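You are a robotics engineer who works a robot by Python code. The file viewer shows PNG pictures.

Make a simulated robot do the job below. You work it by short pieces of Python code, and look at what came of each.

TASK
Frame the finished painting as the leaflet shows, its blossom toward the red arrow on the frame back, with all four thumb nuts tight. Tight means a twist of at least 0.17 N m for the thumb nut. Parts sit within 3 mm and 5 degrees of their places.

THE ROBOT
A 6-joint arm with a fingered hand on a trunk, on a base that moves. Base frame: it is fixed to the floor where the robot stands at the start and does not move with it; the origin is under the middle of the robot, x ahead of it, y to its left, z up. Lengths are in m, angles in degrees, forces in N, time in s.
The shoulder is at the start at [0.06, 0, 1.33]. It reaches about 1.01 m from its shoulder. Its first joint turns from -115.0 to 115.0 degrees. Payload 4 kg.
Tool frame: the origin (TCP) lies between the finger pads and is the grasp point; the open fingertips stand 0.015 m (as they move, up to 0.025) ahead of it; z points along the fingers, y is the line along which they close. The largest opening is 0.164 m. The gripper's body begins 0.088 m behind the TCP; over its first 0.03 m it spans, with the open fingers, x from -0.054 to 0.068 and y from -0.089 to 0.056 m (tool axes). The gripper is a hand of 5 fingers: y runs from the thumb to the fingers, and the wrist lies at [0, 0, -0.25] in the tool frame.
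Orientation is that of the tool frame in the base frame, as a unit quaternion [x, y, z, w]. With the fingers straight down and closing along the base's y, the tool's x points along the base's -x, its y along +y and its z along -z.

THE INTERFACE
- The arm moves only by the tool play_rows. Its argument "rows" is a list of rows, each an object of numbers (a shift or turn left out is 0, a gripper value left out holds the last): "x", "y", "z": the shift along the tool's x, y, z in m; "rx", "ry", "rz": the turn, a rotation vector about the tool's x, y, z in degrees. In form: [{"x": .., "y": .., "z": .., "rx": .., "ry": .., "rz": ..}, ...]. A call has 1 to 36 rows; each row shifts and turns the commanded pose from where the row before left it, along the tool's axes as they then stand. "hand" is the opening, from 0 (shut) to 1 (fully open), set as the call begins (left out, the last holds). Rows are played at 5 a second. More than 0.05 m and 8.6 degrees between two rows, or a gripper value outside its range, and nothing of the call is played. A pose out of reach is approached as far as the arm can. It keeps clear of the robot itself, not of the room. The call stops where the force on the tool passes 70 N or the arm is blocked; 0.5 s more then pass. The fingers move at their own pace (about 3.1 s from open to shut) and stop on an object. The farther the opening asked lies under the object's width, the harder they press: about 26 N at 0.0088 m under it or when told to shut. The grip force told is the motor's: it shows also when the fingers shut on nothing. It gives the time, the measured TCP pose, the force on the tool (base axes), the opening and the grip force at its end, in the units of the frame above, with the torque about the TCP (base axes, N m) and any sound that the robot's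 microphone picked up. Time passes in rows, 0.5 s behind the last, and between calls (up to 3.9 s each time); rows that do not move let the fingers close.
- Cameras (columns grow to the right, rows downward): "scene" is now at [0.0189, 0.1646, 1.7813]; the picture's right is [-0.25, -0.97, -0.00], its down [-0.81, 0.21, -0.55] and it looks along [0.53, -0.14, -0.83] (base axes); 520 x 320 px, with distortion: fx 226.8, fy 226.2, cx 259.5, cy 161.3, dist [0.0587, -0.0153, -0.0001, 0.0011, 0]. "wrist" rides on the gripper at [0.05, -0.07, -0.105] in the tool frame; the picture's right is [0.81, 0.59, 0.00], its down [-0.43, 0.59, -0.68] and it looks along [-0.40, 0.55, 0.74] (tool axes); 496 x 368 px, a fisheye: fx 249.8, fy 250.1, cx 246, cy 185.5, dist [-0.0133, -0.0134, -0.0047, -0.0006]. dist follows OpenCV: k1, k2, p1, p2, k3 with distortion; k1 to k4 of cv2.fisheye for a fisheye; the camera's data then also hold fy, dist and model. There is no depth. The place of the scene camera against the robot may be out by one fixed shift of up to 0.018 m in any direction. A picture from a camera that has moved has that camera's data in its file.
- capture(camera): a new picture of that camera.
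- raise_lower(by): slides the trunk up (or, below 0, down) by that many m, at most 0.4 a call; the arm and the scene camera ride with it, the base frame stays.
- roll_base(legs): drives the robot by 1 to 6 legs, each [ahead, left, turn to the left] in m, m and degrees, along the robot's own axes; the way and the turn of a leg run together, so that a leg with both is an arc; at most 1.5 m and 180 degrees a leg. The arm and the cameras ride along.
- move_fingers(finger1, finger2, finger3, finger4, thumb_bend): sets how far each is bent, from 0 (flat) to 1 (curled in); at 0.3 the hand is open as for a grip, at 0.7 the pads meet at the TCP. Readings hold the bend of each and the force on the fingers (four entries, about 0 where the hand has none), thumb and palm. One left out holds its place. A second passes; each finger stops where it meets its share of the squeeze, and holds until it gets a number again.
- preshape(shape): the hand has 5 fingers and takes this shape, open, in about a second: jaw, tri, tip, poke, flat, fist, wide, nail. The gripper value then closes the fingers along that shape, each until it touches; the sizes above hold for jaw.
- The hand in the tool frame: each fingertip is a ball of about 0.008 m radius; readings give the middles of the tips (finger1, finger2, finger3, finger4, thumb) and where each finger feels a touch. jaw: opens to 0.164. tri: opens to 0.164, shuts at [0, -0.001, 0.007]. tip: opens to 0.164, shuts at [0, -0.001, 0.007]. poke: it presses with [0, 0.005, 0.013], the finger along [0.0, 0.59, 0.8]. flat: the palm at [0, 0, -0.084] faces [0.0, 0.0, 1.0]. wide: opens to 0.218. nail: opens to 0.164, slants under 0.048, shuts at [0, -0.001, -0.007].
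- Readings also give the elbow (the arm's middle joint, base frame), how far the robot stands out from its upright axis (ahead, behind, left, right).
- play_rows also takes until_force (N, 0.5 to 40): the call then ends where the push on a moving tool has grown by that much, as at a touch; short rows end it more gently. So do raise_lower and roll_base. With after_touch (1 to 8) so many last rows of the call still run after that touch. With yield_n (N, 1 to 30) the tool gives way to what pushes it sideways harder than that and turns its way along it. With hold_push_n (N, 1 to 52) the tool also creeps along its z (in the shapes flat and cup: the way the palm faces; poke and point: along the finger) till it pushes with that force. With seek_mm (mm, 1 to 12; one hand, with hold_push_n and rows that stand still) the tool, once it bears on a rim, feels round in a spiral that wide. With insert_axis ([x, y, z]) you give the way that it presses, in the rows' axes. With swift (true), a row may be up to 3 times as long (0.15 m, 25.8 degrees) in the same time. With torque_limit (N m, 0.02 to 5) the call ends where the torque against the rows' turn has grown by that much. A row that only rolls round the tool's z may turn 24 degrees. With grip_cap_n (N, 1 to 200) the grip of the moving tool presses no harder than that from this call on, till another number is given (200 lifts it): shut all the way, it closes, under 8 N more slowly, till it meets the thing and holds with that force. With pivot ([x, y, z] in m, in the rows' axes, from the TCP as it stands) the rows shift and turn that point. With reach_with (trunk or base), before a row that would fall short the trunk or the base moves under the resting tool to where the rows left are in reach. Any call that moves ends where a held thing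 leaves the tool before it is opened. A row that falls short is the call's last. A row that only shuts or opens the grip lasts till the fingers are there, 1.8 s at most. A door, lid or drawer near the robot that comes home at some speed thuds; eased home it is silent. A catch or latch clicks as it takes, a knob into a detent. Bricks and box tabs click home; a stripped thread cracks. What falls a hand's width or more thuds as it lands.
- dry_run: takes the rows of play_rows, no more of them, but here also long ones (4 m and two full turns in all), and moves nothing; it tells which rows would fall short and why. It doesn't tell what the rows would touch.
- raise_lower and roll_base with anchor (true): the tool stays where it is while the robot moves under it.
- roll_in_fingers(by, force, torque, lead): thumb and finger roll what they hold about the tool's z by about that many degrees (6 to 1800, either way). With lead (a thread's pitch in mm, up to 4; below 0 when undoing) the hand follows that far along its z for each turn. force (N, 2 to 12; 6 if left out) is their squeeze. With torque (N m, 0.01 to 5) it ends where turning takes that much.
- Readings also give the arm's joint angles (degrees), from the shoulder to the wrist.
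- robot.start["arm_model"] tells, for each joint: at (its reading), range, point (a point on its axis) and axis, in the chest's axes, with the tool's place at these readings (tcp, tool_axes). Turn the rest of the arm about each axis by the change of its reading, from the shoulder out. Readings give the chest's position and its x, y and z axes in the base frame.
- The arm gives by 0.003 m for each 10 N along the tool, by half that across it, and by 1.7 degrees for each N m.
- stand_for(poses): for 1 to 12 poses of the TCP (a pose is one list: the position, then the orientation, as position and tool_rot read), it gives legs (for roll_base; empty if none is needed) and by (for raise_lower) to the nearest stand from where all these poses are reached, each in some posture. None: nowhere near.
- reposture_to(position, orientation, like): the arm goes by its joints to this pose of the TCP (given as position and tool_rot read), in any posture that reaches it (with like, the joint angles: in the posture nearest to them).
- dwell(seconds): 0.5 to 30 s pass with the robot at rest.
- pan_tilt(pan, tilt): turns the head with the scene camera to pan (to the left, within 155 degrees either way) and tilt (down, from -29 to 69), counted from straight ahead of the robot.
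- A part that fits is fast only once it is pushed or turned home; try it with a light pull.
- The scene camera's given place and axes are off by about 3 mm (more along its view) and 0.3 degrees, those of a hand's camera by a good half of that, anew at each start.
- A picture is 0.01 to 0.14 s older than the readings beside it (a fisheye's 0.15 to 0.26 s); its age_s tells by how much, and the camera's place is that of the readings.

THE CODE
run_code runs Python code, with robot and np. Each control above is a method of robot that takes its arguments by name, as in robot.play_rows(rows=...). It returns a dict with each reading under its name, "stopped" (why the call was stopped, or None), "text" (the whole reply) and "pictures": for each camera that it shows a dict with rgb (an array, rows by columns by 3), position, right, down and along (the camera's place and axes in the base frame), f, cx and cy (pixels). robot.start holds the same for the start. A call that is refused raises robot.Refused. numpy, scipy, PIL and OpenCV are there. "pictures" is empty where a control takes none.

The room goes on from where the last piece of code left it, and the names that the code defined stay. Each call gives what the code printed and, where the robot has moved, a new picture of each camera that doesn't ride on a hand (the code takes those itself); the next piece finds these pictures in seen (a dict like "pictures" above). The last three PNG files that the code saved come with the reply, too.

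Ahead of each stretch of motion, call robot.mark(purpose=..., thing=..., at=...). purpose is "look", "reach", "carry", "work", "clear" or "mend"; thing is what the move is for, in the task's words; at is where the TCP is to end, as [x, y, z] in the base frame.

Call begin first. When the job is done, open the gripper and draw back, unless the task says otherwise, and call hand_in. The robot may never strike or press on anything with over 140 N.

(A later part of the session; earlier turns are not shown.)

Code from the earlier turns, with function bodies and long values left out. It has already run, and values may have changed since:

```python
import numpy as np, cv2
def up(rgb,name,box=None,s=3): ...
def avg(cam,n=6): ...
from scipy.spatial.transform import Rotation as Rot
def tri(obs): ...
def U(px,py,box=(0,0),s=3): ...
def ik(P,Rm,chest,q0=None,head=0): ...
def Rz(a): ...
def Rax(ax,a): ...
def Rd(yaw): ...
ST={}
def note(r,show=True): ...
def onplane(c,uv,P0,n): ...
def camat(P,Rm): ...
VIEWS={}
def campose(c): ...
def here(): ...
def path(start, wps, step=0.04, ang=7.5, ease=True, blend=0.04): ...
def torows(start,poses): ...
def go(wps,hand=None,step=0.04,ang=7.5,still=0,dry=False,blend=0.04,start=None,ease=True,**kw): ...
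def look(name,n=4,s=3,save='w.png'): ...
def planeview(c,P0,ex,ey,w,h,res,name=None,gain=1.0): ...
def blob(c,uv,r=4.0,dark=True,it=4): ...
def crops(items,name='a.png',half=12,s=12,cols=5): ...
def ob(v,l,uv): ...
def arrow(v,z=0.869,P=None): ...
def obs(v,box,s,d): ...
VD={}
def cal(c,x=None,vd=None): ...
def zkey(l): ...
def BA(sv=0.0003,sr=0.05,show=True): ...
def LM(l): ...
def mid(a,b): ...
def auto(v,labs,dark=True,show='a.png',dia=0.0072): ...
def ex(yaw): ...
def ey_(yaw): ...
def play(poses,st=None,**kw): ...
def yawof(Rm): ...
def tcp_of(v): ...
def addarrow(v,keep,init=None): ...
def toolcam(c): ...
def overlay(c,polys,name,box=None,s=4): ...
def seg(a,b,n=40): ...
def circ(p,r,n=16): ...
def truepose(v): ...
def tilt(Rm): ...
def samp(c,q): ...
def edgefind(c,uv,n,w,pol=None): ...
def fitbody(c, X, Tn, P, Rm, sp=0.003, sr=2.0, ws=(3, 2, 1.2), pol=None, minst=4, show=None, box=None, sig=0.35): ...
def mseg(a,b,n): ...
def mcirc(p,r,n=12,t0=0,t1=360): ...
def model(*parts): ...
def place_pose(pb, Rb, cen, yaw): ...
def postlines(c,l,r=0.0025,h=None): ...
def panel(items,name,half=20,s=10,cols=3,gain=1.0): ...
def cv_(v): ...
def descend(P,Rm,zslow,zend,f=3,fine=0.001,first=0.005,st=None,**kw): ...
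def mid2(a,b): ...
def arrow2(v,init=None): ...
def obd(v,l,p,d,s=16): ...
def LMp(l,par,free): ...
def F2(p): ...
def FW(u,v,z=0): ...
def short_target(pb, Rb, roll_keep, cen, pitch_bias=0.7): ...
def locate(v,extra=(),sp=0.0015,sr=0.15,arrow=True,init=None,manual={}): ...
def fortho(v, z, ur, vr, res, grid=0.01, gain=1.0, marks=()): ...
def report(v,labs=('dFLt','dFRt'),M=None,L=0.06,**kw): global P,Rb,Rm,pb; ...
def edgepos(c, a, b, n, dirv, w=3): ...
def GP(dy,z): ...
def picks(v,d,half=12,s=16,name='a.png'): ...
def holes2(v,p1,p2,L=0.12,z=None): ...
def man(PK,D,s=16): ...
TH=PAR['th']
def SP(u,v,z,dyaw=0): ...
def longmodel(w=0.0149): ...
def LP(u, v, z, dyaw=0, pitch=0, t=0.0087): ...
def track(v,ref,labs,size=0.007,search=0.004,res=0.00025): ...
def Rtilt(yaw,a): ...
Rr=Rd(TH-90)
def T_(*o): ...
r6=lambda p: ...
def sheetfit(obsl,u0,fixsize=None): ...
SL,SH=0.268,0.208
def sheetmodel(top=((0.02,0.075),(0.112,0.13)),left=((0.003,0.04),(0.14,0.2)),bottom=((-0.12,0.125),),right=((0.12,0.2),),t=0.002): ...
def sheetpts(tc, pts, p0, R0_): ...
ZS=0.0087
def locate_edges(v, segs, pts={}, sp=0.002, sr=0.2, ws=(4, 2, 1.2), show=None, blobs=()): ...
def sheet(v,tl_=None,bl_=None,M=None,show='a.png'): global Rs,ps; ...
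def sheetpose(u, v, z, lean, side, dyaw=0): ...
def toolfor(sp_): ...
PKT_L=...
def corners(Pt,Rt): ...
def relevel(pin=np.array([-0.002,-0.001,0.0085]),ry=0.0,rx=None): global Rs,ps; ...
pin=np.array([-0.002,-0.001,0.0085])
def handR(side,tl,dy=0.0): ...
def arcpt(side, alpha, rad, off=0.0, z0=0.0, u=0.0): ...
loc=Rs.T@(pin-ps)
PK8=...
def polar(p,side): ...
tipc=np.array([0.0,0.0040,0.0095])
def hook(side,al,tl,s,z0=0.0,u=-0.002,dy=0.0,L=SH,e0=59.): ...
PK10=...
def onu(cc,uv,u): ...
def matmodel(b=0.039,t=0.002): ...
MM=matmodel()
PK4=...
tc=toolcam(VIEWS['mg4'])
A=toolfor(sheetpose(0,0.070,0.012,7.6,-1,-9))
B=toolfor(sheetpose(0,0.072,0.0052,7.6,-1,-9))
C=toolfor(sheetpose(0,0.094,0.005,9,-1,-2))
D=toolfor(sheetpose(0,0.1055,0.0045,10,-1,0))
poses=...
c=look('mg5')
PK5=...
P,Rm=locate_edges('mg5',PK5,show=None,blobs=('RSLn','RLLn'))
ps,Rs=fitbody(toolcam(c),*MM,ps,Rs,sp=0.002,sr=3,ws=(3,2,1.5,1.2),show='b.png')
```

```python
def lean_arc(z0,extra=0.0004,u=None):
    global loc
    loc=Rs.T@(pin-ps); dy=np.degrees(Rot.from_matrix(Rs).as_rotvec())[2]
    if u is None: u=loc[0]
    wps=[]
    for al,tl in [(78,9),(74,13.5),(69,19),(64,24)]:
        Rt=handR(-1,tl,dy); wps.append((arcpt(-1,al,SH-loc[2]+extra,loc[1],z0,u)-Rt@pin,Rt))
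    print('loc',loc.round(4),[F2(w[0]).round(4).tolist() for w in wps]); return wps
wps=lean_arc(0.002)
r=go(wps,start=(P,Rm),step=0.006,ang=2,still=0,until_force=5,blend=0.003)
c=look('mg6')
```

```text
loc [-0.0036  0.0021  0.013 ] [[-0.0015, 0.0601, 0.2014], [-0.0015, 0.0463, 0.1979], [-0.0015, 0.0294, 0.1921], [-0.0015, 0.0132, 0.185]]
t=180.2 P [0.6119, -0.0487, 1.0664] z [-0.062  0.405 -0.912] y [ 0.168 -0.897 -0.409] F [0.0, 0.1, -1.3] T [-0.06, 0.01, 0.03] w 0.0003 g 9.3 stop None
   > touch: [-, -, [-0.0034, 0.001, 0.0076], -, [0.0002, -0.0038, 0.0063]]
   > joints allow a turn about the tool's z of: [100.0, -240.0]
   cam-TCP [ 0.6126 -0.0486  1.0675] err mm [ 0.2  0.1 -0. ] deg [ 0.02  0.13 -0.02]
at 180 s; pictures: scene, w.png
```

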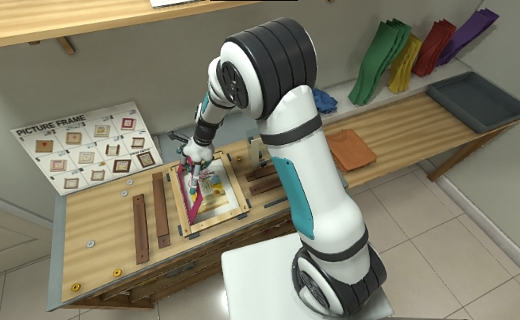

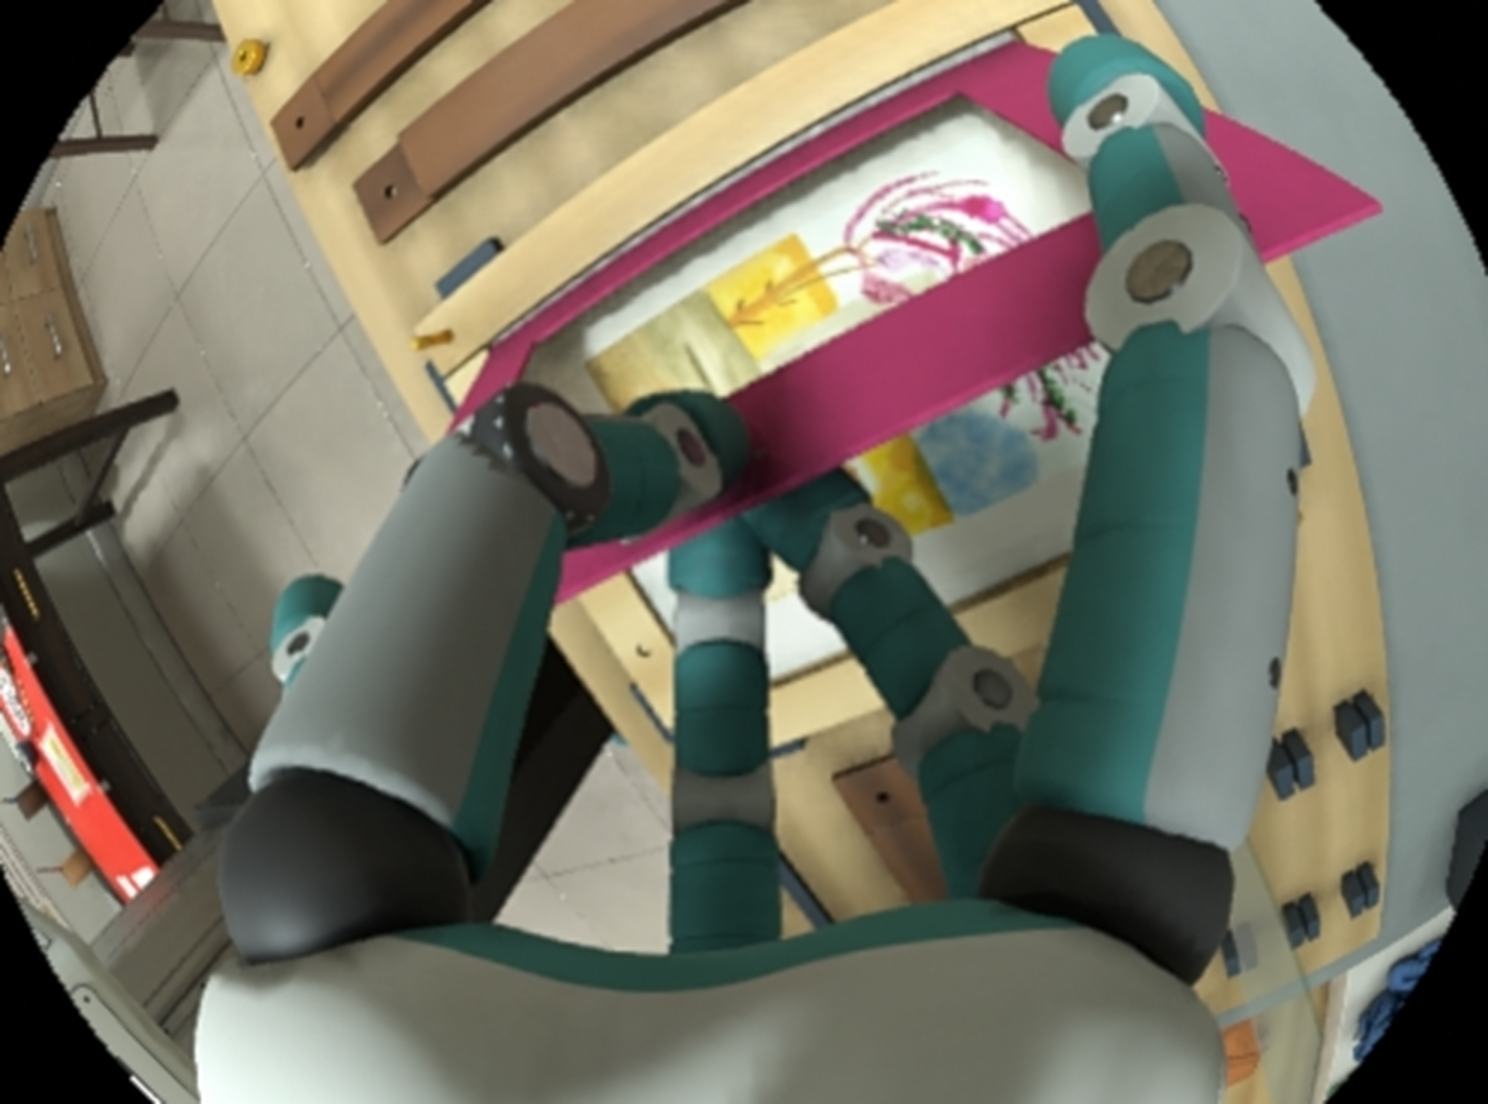

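```python
VD['mg6']=VD['mg5'].copy()
P,Rm=locate_edges('mg6',PK8,show=None,blobs=('RSLn','RLLn'))
tc=toolcam(VIEWS['mg6'])
ps,Rs=sheetpts(tc,[(U(1381,205),(SL/2,0,0)),(U(1016,41),(SL/2,0,SH)),(U(492,349),(-SL/2,0,SH))],ps,Rs)
ps,Rs=fitbody(tc,*MM,ps,Rs,sp=0.002,sr=3,ws=(1.5,1.2),show='b.png')
print(ps,np.degrees(Rot.from_matrix(Rs).as_rotvec()),corners(P,Rm))
print('pinch',polar(P+Rm@pin,-1),Rs.T@(pin-ps),ST['fingertips'])
```

```text
mg6 n 51/58 med 0.21 px {'RSLn': [0.1, -0.1], 'RLLn': [0.7, 0.0]} vd [-1.6 -0.6 -0.4] [-0.14 -0.05 -0.06] sd [1.12 0.9  0.65]
  pose [-0.003   0.0127  0.1846] yaw-TH -178.09 tilt [23.64  3.45]
fit n=101/102 med|e| 0.24 px; P [ 0.0015 -0.0027 -0.0047] rot [ 0.21  0.01 -0.04] sd mm [0.58 0.35 0.42] deg [0.09 0.14 0.08]
[ 0.0015 -0.0027 -0.0047] [1.283  0.2405 2.631 ] [[ 133.   100.4    1.6]
 [-135.   103.1    2. ]
 [ 132.4   11.9  189.8]
 [-135.6   14.6  190.2]]
pinch (np.float64(197.9), np.float64(63.6)) [-0.0035  0.0021  0.0131] [[0.0885, -0.0287, 0.0049], [0.0058, 0.005, 0.0085], [-0.0055, 0.0039, 0.0075], [-0.0956, -0.0322, 0.0017], [-0.0003, -0.0085, 0.0054]]
at 180 s; pictures: b.png
```

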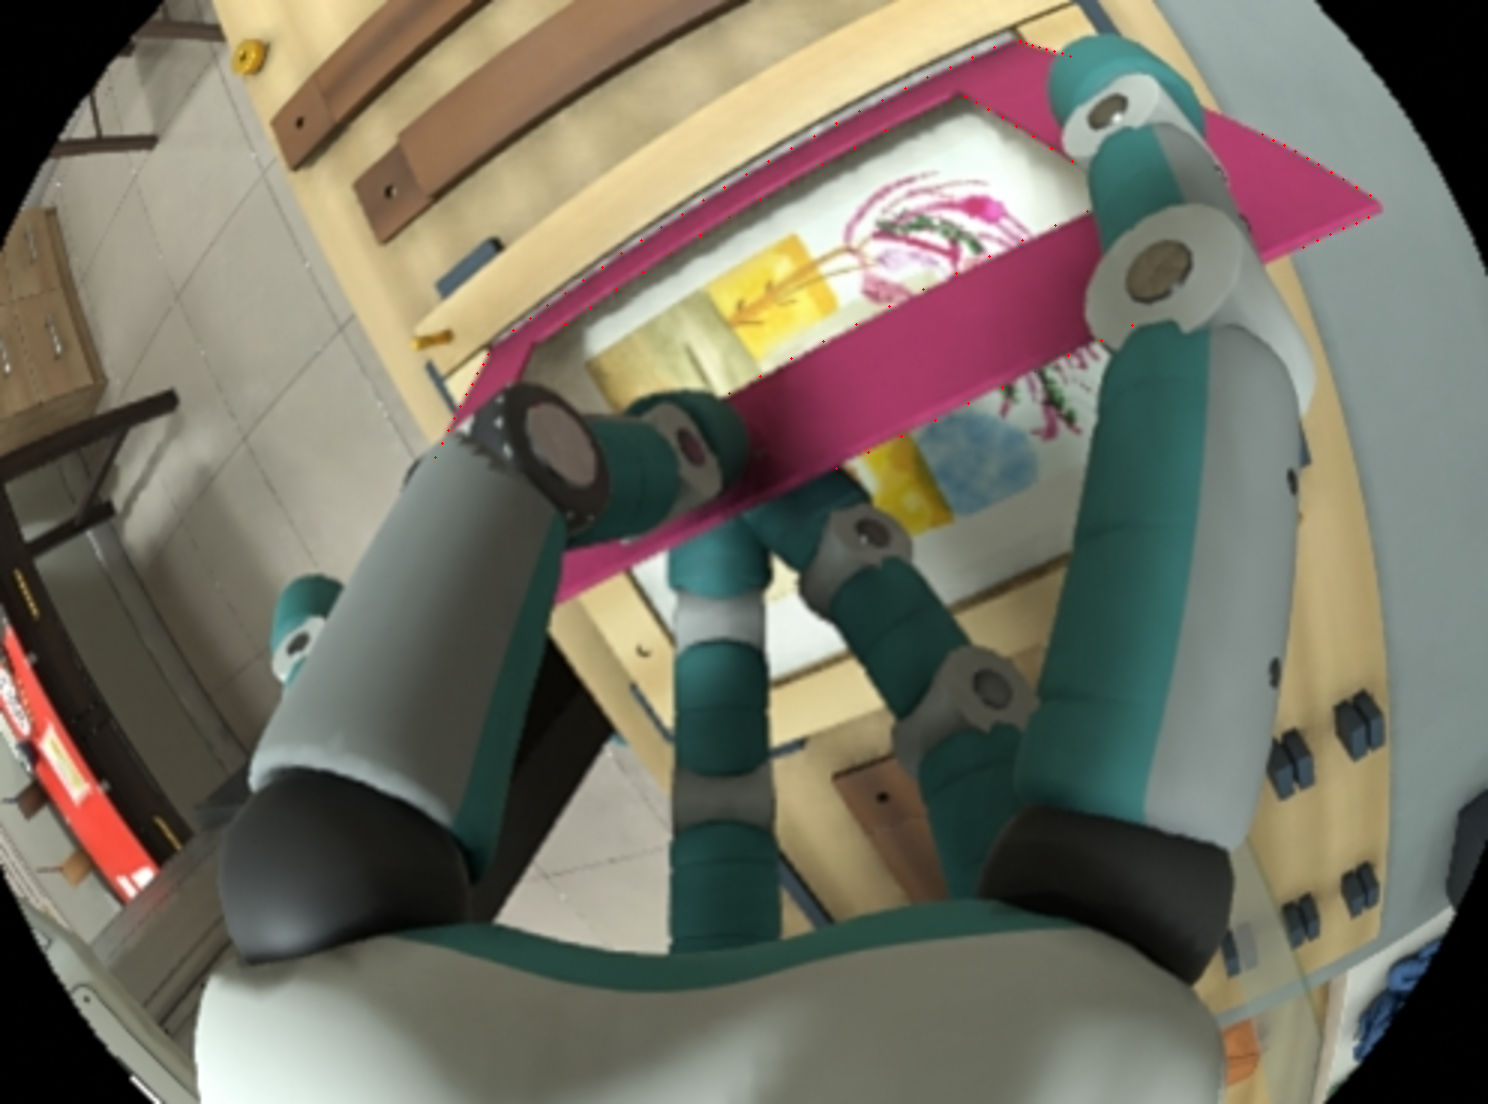

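```python
r=note(robot.move_fingers(thumb_bend=0.05,finger1=0.0,finger4=0.0)); print(r['bend'],r['fingertips'])
z0=0.0015
plan=[(60,23.5,0.0139,2),(55,23,0.0142,1.5),(50,22,0.0146,1),(46,21,0.015,0.5),(42,20,0.0153,0)]
wps=[hook(-1,al,tl,s,z0=z0,dy=dy) for al,tl,s,dy in plan]
print(F2(P),[F2(w[0]).round(4).tolist() for w in wps])
r=go(wps,start=(P,Rm),step=0.006,ang=2,still=0,until_force=4,blend=0.003)
print(r['bend'],r['fingertips'])
c=look('mg7')
```

```text
t=181.5 P [0.6123, -0.0488, 1.0665] z [-0.063  0.406 -0.912] y [ 0.168 -0.896 -0.411] F [-0.7, -0.3, 0.4] T [0.0, -0.01, 0.03] w 0.0921 g 0.2 stop None
   > mean force: [-0.05, -0.15, -0.1]
[0.13, 0.69, 0.69, 0.13, 0.63] [[0.1046, -0.0341, -0.0054], [0.0068, 0.0053, 0.0079], [-0.0066, 0.0041, 0.0086], [-0.1061, -0.0337, -0.0066], [0.0001, -0.0358, 0.0136]]
[-0.003   0.0127  0.1846] [[-0.0021, -0.0008, 0.1759], [-0.0021, -0.0144, 0.166], [-0.0021, -0.0268, 0.1548], [-0.002, -0.0359, 0.1451], [-0.002, -0.0444, 0.1348]]
t=185.3 P [0.6206, -0.1055, 1.0177] z [-0.055  0.346 -0.937] y [ 0.134 -0.927 -0.35 ] F [0.3, 0.5, -0.1] T [-0.02, 0.02, -0.02] w 0.1253 g 0.0 stop None
   > joints allow a turn about the tool's z of: [100.0, -240.0]
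   cam-TCP [ 0.6208 -0.1053  1.0183] err mm [0.6 0.5 0.9] deg [0.34 0.23 0.13]
[0.09, 0.69, 0.69, 0.02, 0.19] [[0.11, -0.036, -0.0093], [0.0068, 0.0053, 0.0079], [-0.0066, 0.0041, 0.0086], [-0.1113, -0.0361, -0.011], [-0.0008, -0.123, -0.0163]]
at 185 s; pictures: scene, w.png
```

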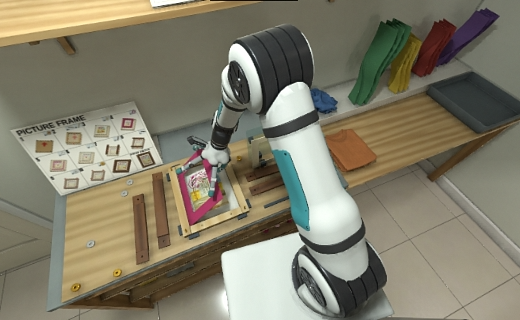

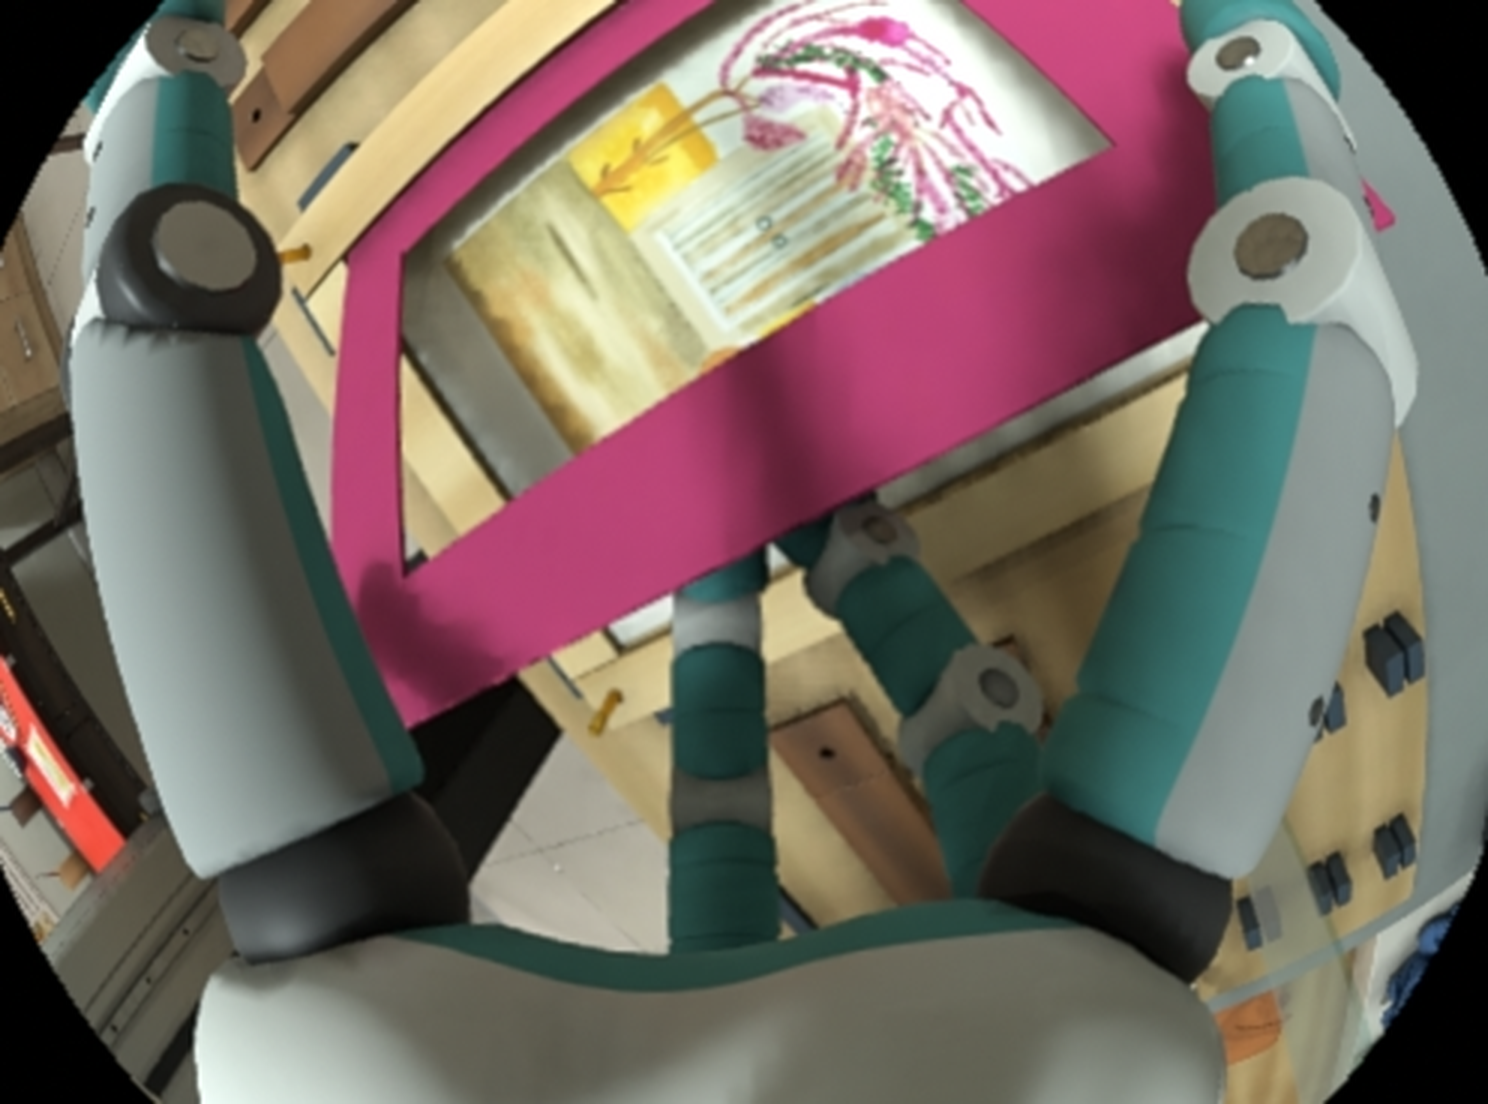

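```python
VD['mg7']=VD['mg6'].copy()
P,Rm=locate_edges('mg7',PK10,blobs=('RLLn',))
print(F2(P),F2(wps[-1][0]))
def laydown(z0,s0=0.0152):
    plan=[(38,19,s0),(33,17.5,s0),(28,16,s0-0.0005),(23,14,s0-0.0013),(18,12,s0-0.0025),(14,10.5,0.0112),(11,9.5,0.0100),(9.0-z0*270,8.5,0.0088)]
    w=[hook(-1,al,tl,s,z0=z0) for al,tl,s in plan]; Rt=handR(-1,7)
    return w+[(FW(-0.002,-0.1055,0.0190)-Rt@tipc,Rt),(FW(-0.002,-0.116,0.0190)-Rt@tipc,Rt)]
wl=laydown(z0); print([F2(w[0]+w[1]@tipc).round(4).tolist() for w in wl])
st=((P+wps[-1][0])/2,Rm)
r=go(wl,start=st,step=0.0055,ang=2,still=2,until_force=4,blend=0.002)
c=look('mg8')
up(avg('scene',3)['rgb'],'s.png',(150,130,280,250),8)
```

```text
mg7 n 50/57 med 0.08 px {'RLLn': [0.0, -0.0]} vd [-0.2  0.9 -1.7] [-0.05  0.    0.03] sd [0.95 0.76 0.39]
  pose [-0.0015 -0.0432  0.134 ] yaw-TH -179.84 tilt [20.08  3.15]
[-0.0015 -0.0432  0.134 ] [-0.002  -0.0444  0.1348]
[[-0.002, -0.0536, 0.1137], [-0.002, -0.0644, 0.0987], [-0.002, -0.0743, 0.0833], [-0.002, -0.0831, 0.0673], [-0.002, -0.0906, 0.051], [-0.002, -0.0959, 0.0381], [-0.002, -0.0991, 0.0284], [-0.002, -0.1015, 0.0207], [-0.002, -0.1055, 0.019], [-0.002, -0.116, 0.019]]
t=191.8 P [0.6302, -0.1743, 0.9115] z [-0.015  0.125 -0.992] y [ 0.145 -0.981 -0.126] F [-0.9, 0.2, 0.1] T [0.0, -0.01, 0.01] w 0.1264 g 0.0 stop None
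   > mean force: [0.15, 0.01, -0.06]
   > joints allow a turn about the tool's z of: [90.0, -250.0]
   cam-TCP [ 0.6303 -0.1735  0.9117] err mm [0.2 0.4 0.2] deg [ 0.03 -0.11  0.11]
at 192 s; pictures: scene, w.png, s.png
```

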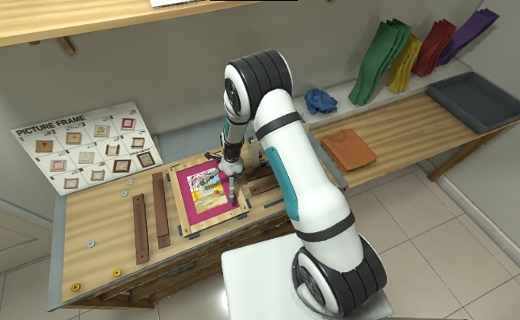

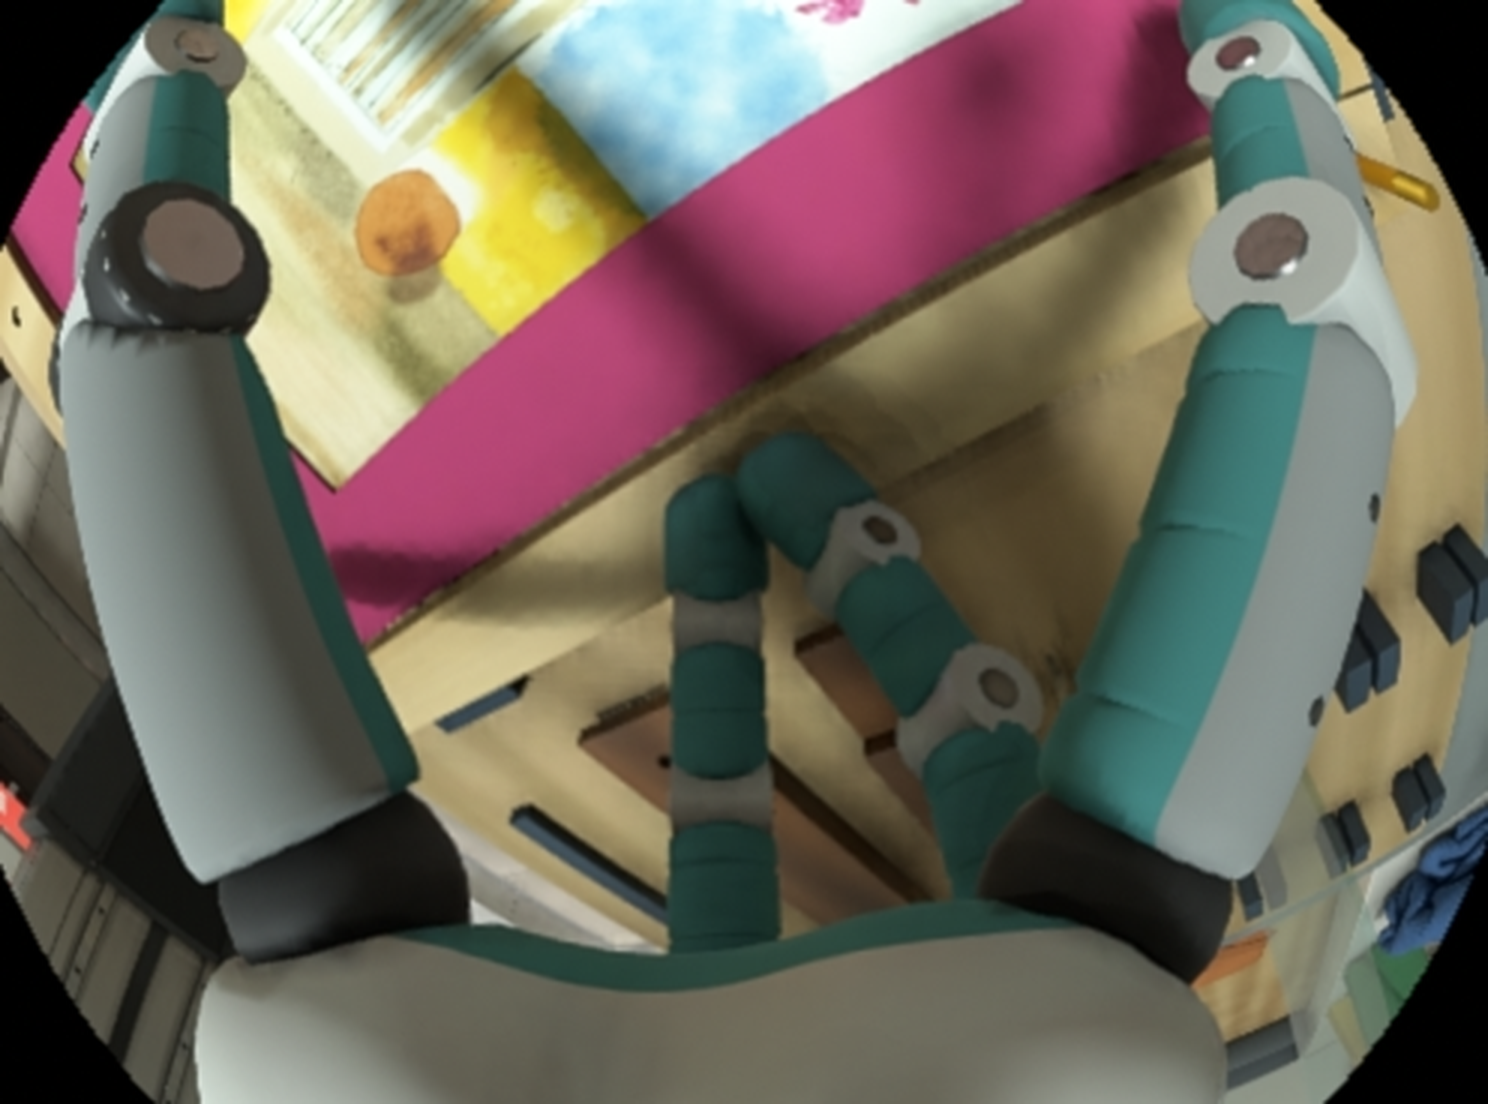

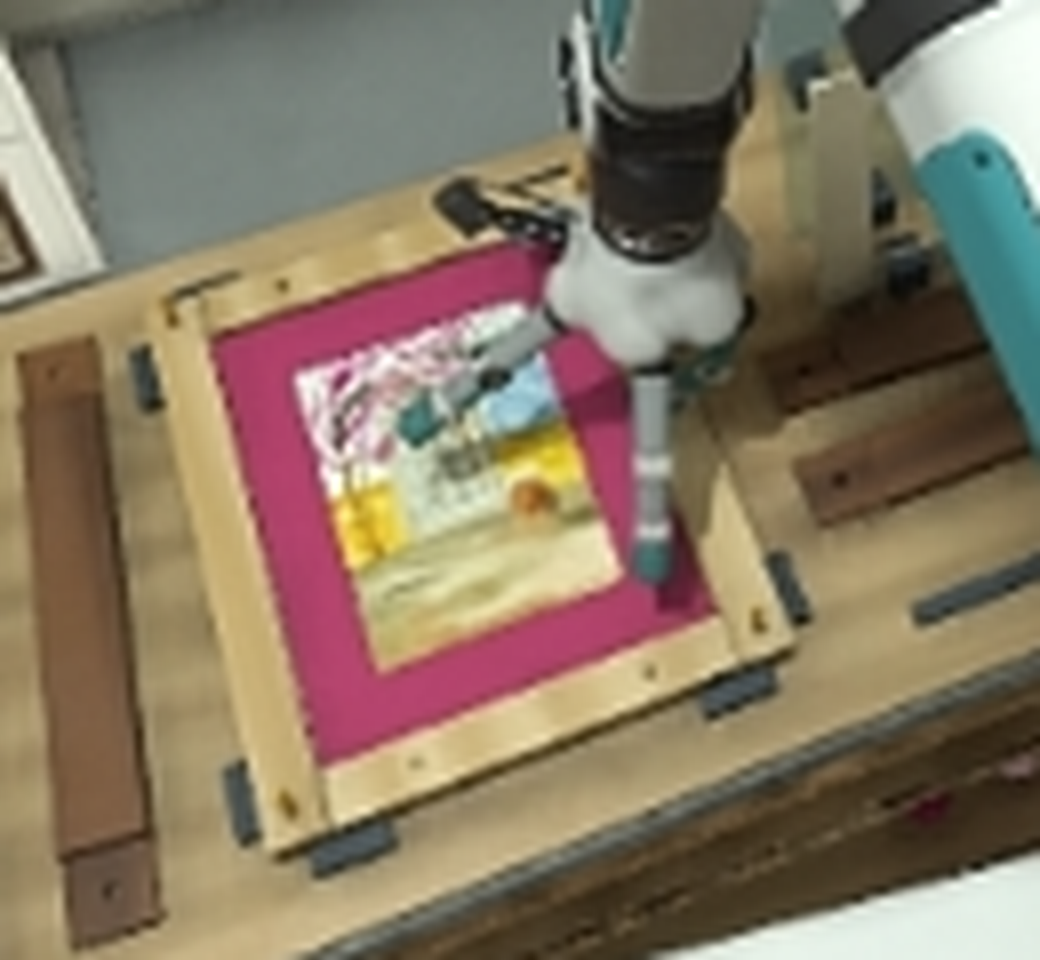

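```python
G=FW(0.032,-0.3585,0.222)
robot.mark(purpose='reach',thing='cream mat',at=[float(x) for x in FW(0.032,-0.3585,0.192)])
w1=(FW(0.0,-0.115,0.09),handR(-1,4)); w2=(FW(0.01,-0.125,0.225),Rd(TH-160)); w3=(FW(0.028,-0.28,0.245),Rd(TH-110))
r=go([w1,w2,w3,(G,Rr)],hand=0.26,step=0.035,ang=7,still=2)
print(r['bend'],r['fingertips'])
c=look('cr1')
```

```text
t=196.0 P [0.6991, -0.4127, 1.1059] z [ 0.003  0.003 -1.   ] y [0.99  0.138 0.003] F [0.3, -0.3, 0.6] T [-0.05, -0.01, 0.02] w 0.0433 g 0.0 stop None
   > mean force: [0.4, -0.01, -0.28]
   > joints allow a turn about the tool's z of: [190.0, -150.0]
   cam-TCP [ 0.6987 -0.4127  1.1064] err mm [-0.3 -1.   1.8] deg [ 0.12 -0.15 -0.36]
[0.0, 0.6, 0.6, 0.09, 0.59] [[0.1116, -0.0357, -0.0084], [0.0169, 0.0237, 0.0054], [-0.0166, 0.0244, 0.0051], [-0.1077, -0.0351, -0.0058], [0.0004, -0.0298, 0.0071]]
at 196 s; pictures: scene, w.png
```

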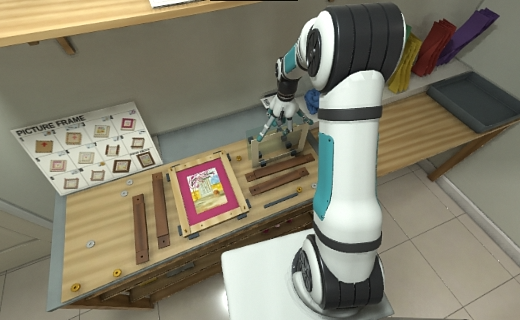

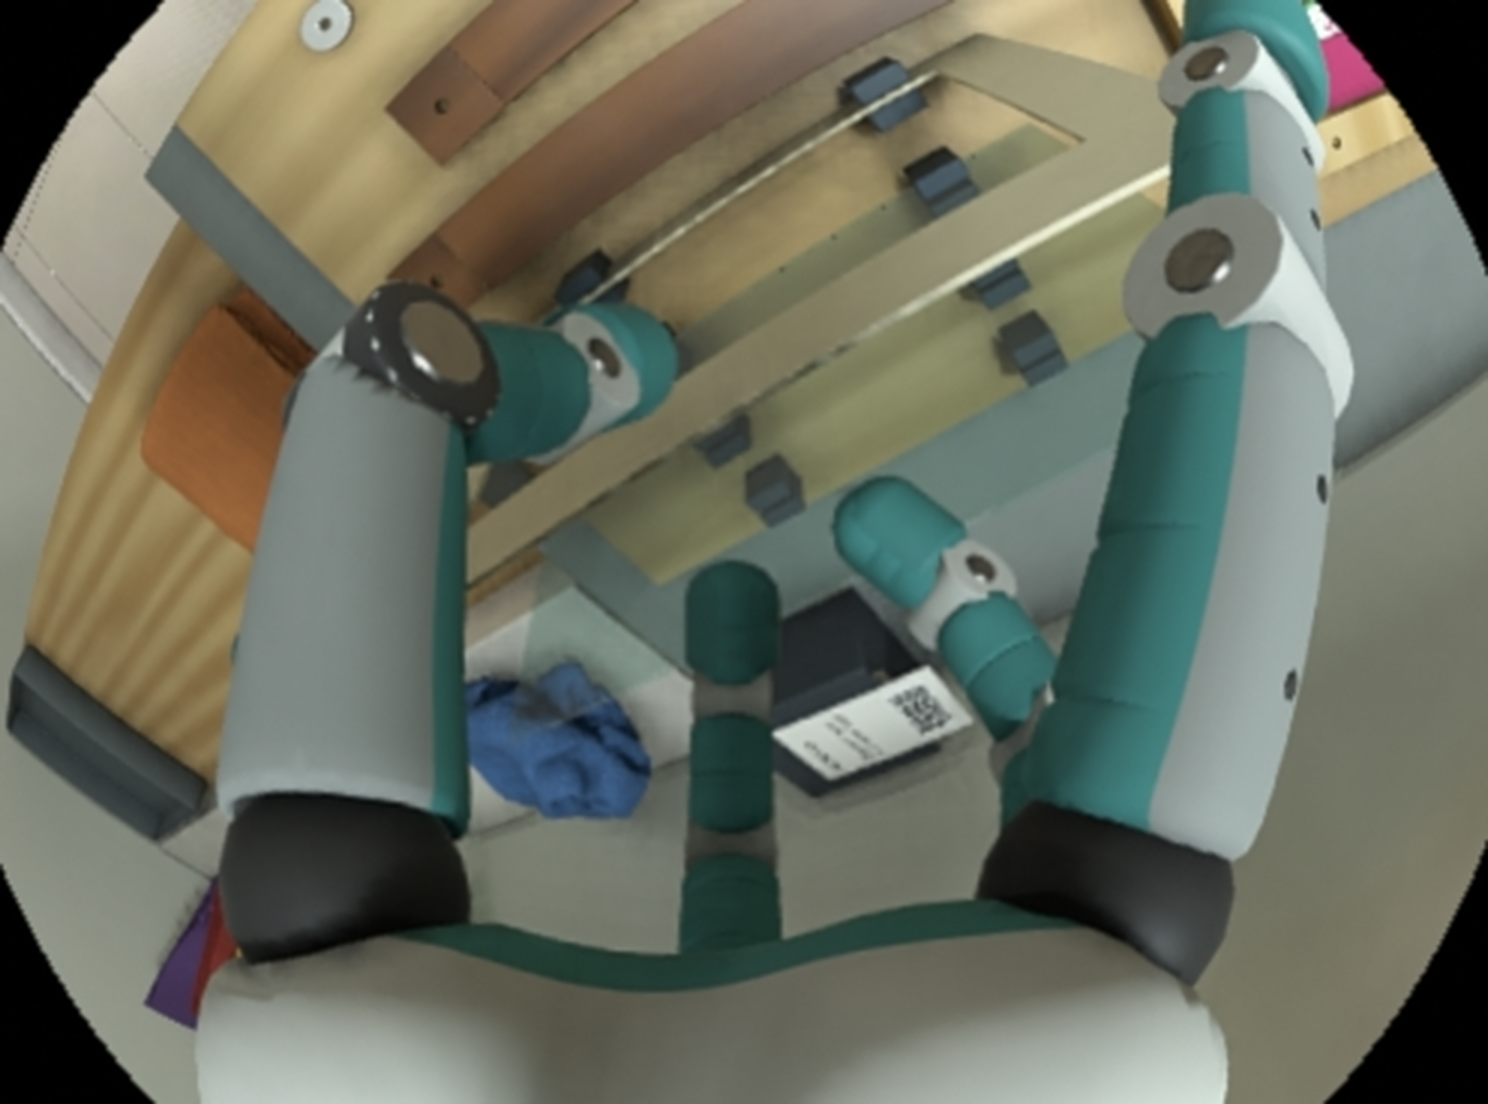

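```python
r=go([(FW(0.032,-0.3595,0.1925),Rr)],step=0.006,until_force=3)
if r['stopped'] is None:
    r=note(robot.play_rows(rows=[dict(x=0.0)]*5,hand=0.0,grip_cap_n=9)); print(r['bend'],r['fingertips'],r['finger forces'])
    c=look('cr2',save='a.png')
    if r['gripper_force']>6 and r['finger forces'][4]>5:
        robot.mark(purpose='carry',thing='cream mat into the frame',at=[float(x) for x in FW(-0.002,-0.0985,0.031)])
        r=go([(FW(0.032,-0.3595,0.250),Rr)],step=0.007,until_force=4,still=2); print(r['bend'],r['fingertips'],r['finger forces'])
        c=look('cr3')
```

```text
t=197.9 P [0.6988, -0.4129, 1.0744] z [ 0.  0. -1.] y [0.989 0.147 0.   ] F [0.7, 0.4, -0.1] T [0.0, 0.02, -0.05] w 0.0433 g 0.0 stop None
   > joints allow a turn about the tool's z of: [190.0, -150.0]
   cam-TCP [ 0.7001 -0.4119  1.0751] err mm [1.  0.8 0. ] deg [ 0.05 -0.05  0.19]
t=200.8 P [0.6989, -0.4129, 1.0747] z [ 0.  0. -1.] y [0.989 0.148 0.   ] F [0.1, 0.2, 0.4] T [-0.03, 0.02, -0.01] w 0.0 g 8.6 stop None
   > mean force: [0.09, -0.04, 0.14]
   > touch: [-, -, [-0.0027, 0.0034, 0.0092], -, [-0.0003, -0.0013, 0.0077]]
   > joints allow a turn about the tool's z of: [190.0, -150.0]
[0.16, 0.69, 0.68, 0.2, 0.7] [[0.1007, -0.0331, 0.0001], [0.0071, 0.0069, 0.0067], [-0.0052, 0.0071, 0.0098], [-0.0961, -0.0312, 0.0017], [-0.0004, -0.0061, 0.0066]] [0.0, 0.0, 10.1, 0.1, 10.1, 0.0]
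t=203.9 P [0.6988, -0.4136, 1.1311] z [-0.002 -0.011 -1.   ] y [ 0.989  0.147 -0.004] F [0.1, -0.4, -0.3] T [-0.01, 0.02, 0.03] w 0.0 g 8.5 stop None
   > mean force: [0.33, -0.08, -0.45]
   > touch: [-, -, [-0.0034, 0.0018, 0.0082], -, [-0.0005, -0.0018, 0.008]]
   > joints allow a turn about the tool's z of: [190.0, -150.0]
   cam-TCP [ 0.6998 -0.4124  1.1324] err mm [ 0.7  0.4 -0.1] deg [-0.46  0.06  0.15]
[0.16, 0.69, 0.68, 0.28, 0.7] [[0.1007, -0.0331, 0.0001], [0.0071, 0.0069, 0.0067], [-0.0054, 0.0061, 0.0102], [-0.089, -0.0288, 0.0052], [0.0003, -0.0069, 0.0071]] [0.0, 0.0, 10.3, 0.0, 10.1, 0.1]
at 204 s; pictures: scene, a.png, w.png
```

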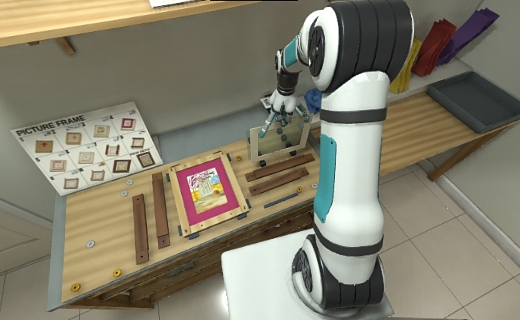

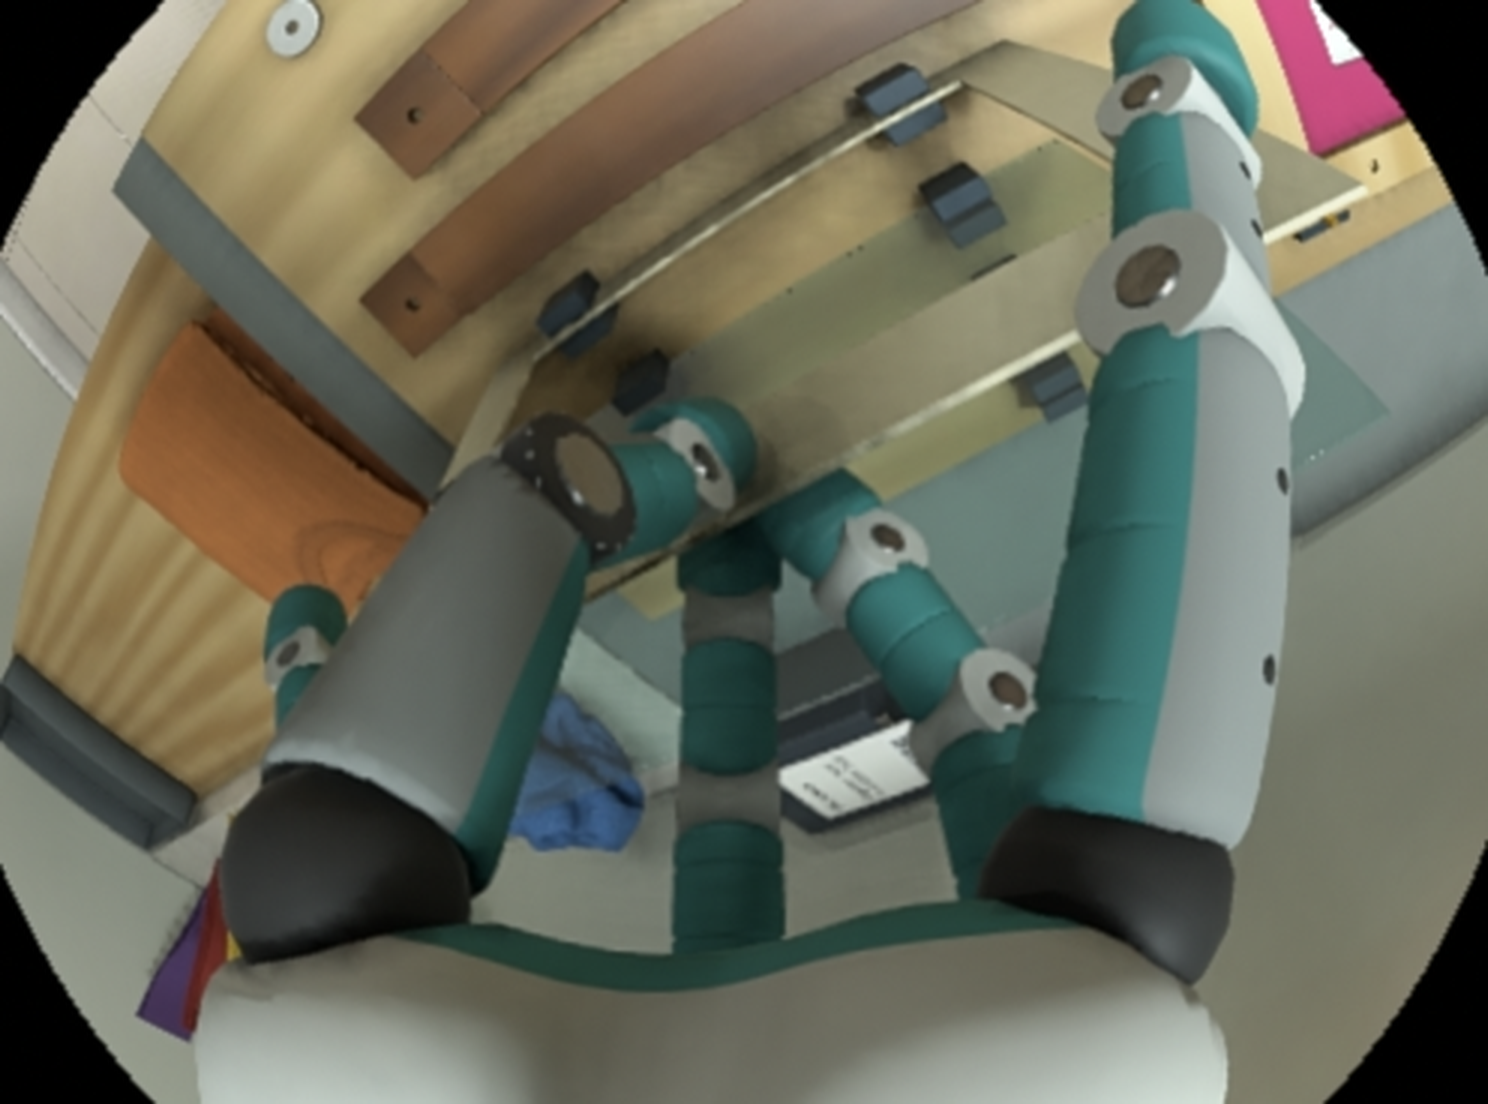

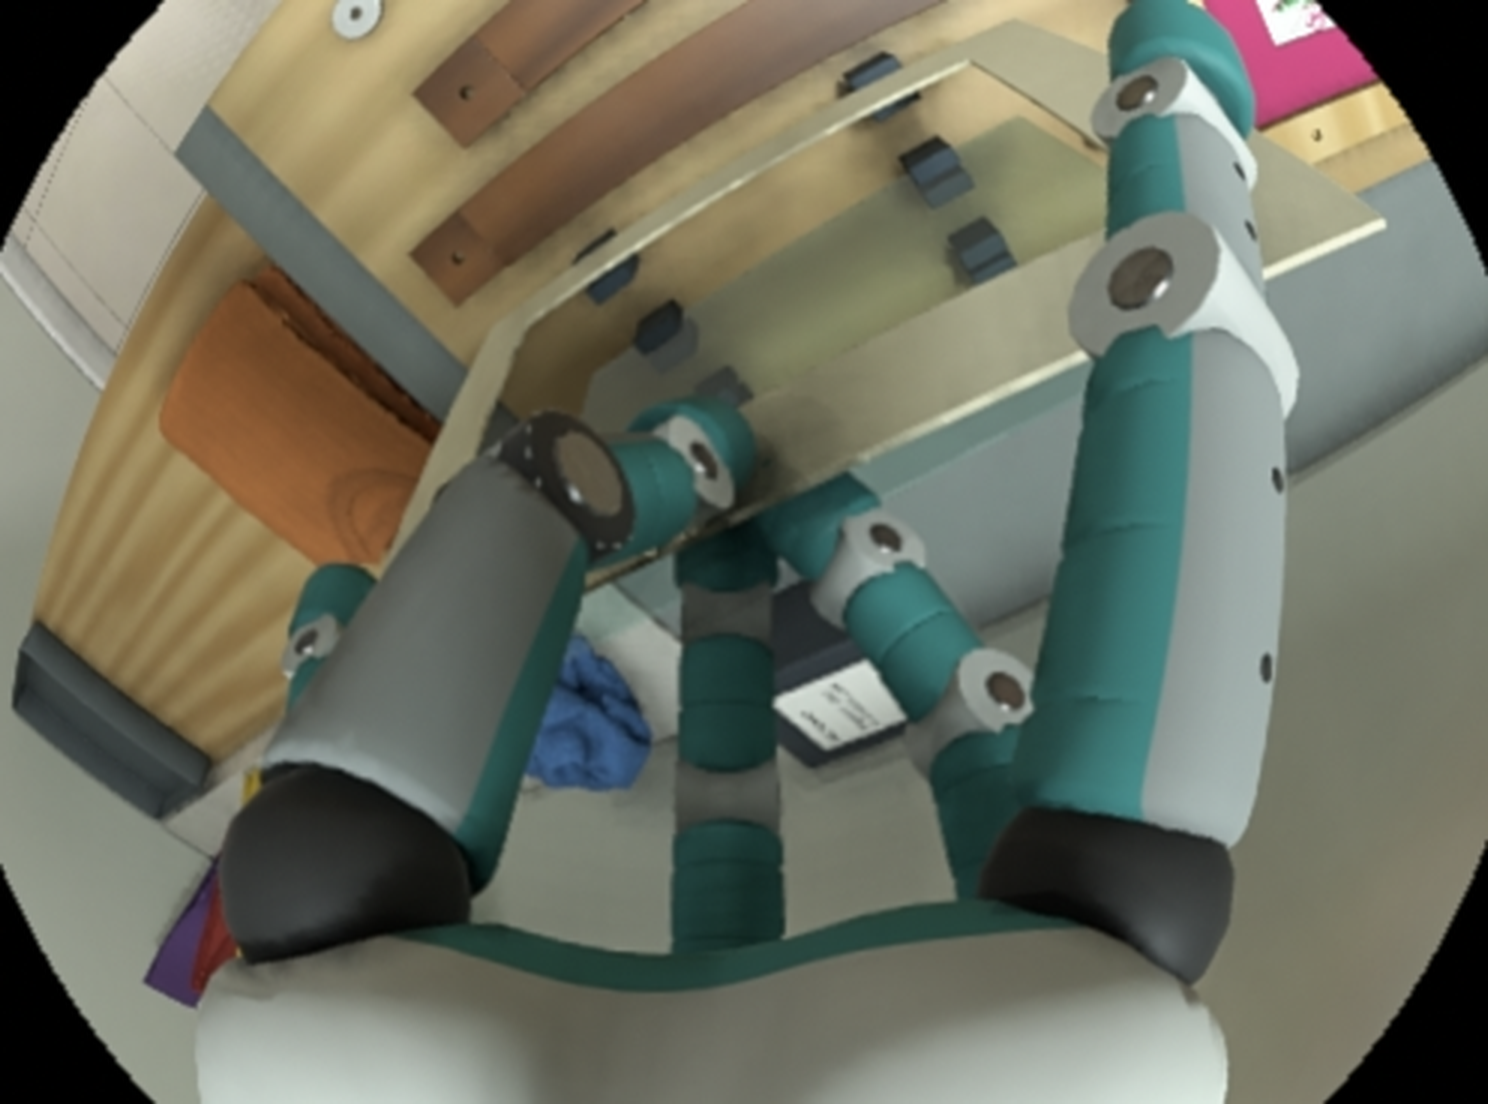

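```python
tc=toolcam(VIEWS['cr3'])
ps,Rs=sheetpts(tc,[(U(1383,219),(SL/2,0,0)),(U(1015,19),(SL/2,0,SH)),(U(492,327),(-SL/2,0,SH))],np.array([0,-0.001,-0.0035]),np.eye(3))
print(ps,np.degrees(Rot.from_matrix(Rs).as_rotvec()))
for p in [(968,60),(1000,270),(1060,243)]:
    q=onplane(tc,U(*p),ps,Rs[:,1]); print((Rs.T@(q-ps)).round(4))
best=[]
for b in (0.027,0.029,0.031):
    MC=matmodel(b); print(b); p_,R_=fitbody(tc,*MC,ps,Rs,sp=0.002,sr=3,ws=(2,1.5,1.2))
MC=matmodel(0.029)
ps,Rs=fitbody(tc,*MC,ps,Rs,sp=0.002,sr=3,ws=(2,1.5,1.2),show='b.png')
P,Rm=truepose('cr3')
print(ps,np.degrees(Rot.from_matrix(Rs).as_rotvec()),corners(P,Rm))
A=(FW(0.030,-0.065,0.250),Rr); B=toolfor(sheetpose(0.002,0.072,0.048,9,-1,-9)); C=toolfor(sheetpose(0.002,0.072,0.017,9,-1,-9))
st=here(); ps_=path(st,[A,B,C],0.025,5.5,True,0.03); print(len(ps_))
for p in ps_[::3]: print(corners(*p)[:2].ravel())
```

```text
[-0.0013 -0.0009 -0.0037] [3.829  2.1687 2.2395]
[0.102  0.     0.1785]
[0.0634 0.     0.033 ]
[0.0768 0.     0.0328]
0.027
fit n=90/102 med|e| 0.21 px; P [-0.0014 -0.0012 -0.0039] rot [ 0.02  0.02 -0.04] sd mm [0.65 0.36 0.44] deg [0.09 0.13 0.09]
0.029
fit n=101/102 med|e| 0.25 px; P [-0.0047 -0.0032 -0.0062] rot [-0.5   0.61 -0.41] sd mm [0.69 0.45 0.53] deg [0.12 0.15 0.09]
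0.031
fit n=99/102 med|e| 0.14 px; P [-0.0014 -0.0009 -0.0038] rot [ 0.14 -0.06 -0.08] sd mm [0.45 0.28 0.35] deg [0.08 0.11 0.07]
fit n=101/102 med|e| 0.25 px; P [-0.0047 -0.0032 -0.0062] rot [-0.5   0.61 -0.41] sd mm [0.69 0.45 0.53] deg [0.12 0.15 0.09]
[-0.0047 -0.0032 -0.0062] [3.3475 2.7781 1.7983] [[  21.2 -221.5   54. ]
 [  13.1 -489.2   43.3]
 [  33.7 -230.1  261.4]
 [  25.6 -497.8  250.8]]
33
[  21.2 -212.9   54.    13.  -480.5   43.3]
[  20.7 -144.9   54.3   12.4 -412.6   43.1]
[  20.2  -70.8   54.6   11.7 -338.4   42.9]
[  19.7    3.3   54.9   11.1 -264.3   42.6]
[  20.2   70.6   55.1    8.2 -196.9   42.3]
[  51.6   91.4   55.7  -34.7 -161.9   41.5]
[  81.    97.6   55.5  -72.7 -121.5   41.6]
[ 106.    94.7   54.5 -102.8  -72.7   42.3]
[ 124.4   84.3   52.9 -123.1  -18.2   43.8]
[ 134.1   68.5   50.6 -132.2   39.1   45.8]
[ 134.5   50.5   41.9 -130.2   92.5   41.9]
at 204 s; pictures: b.png
```

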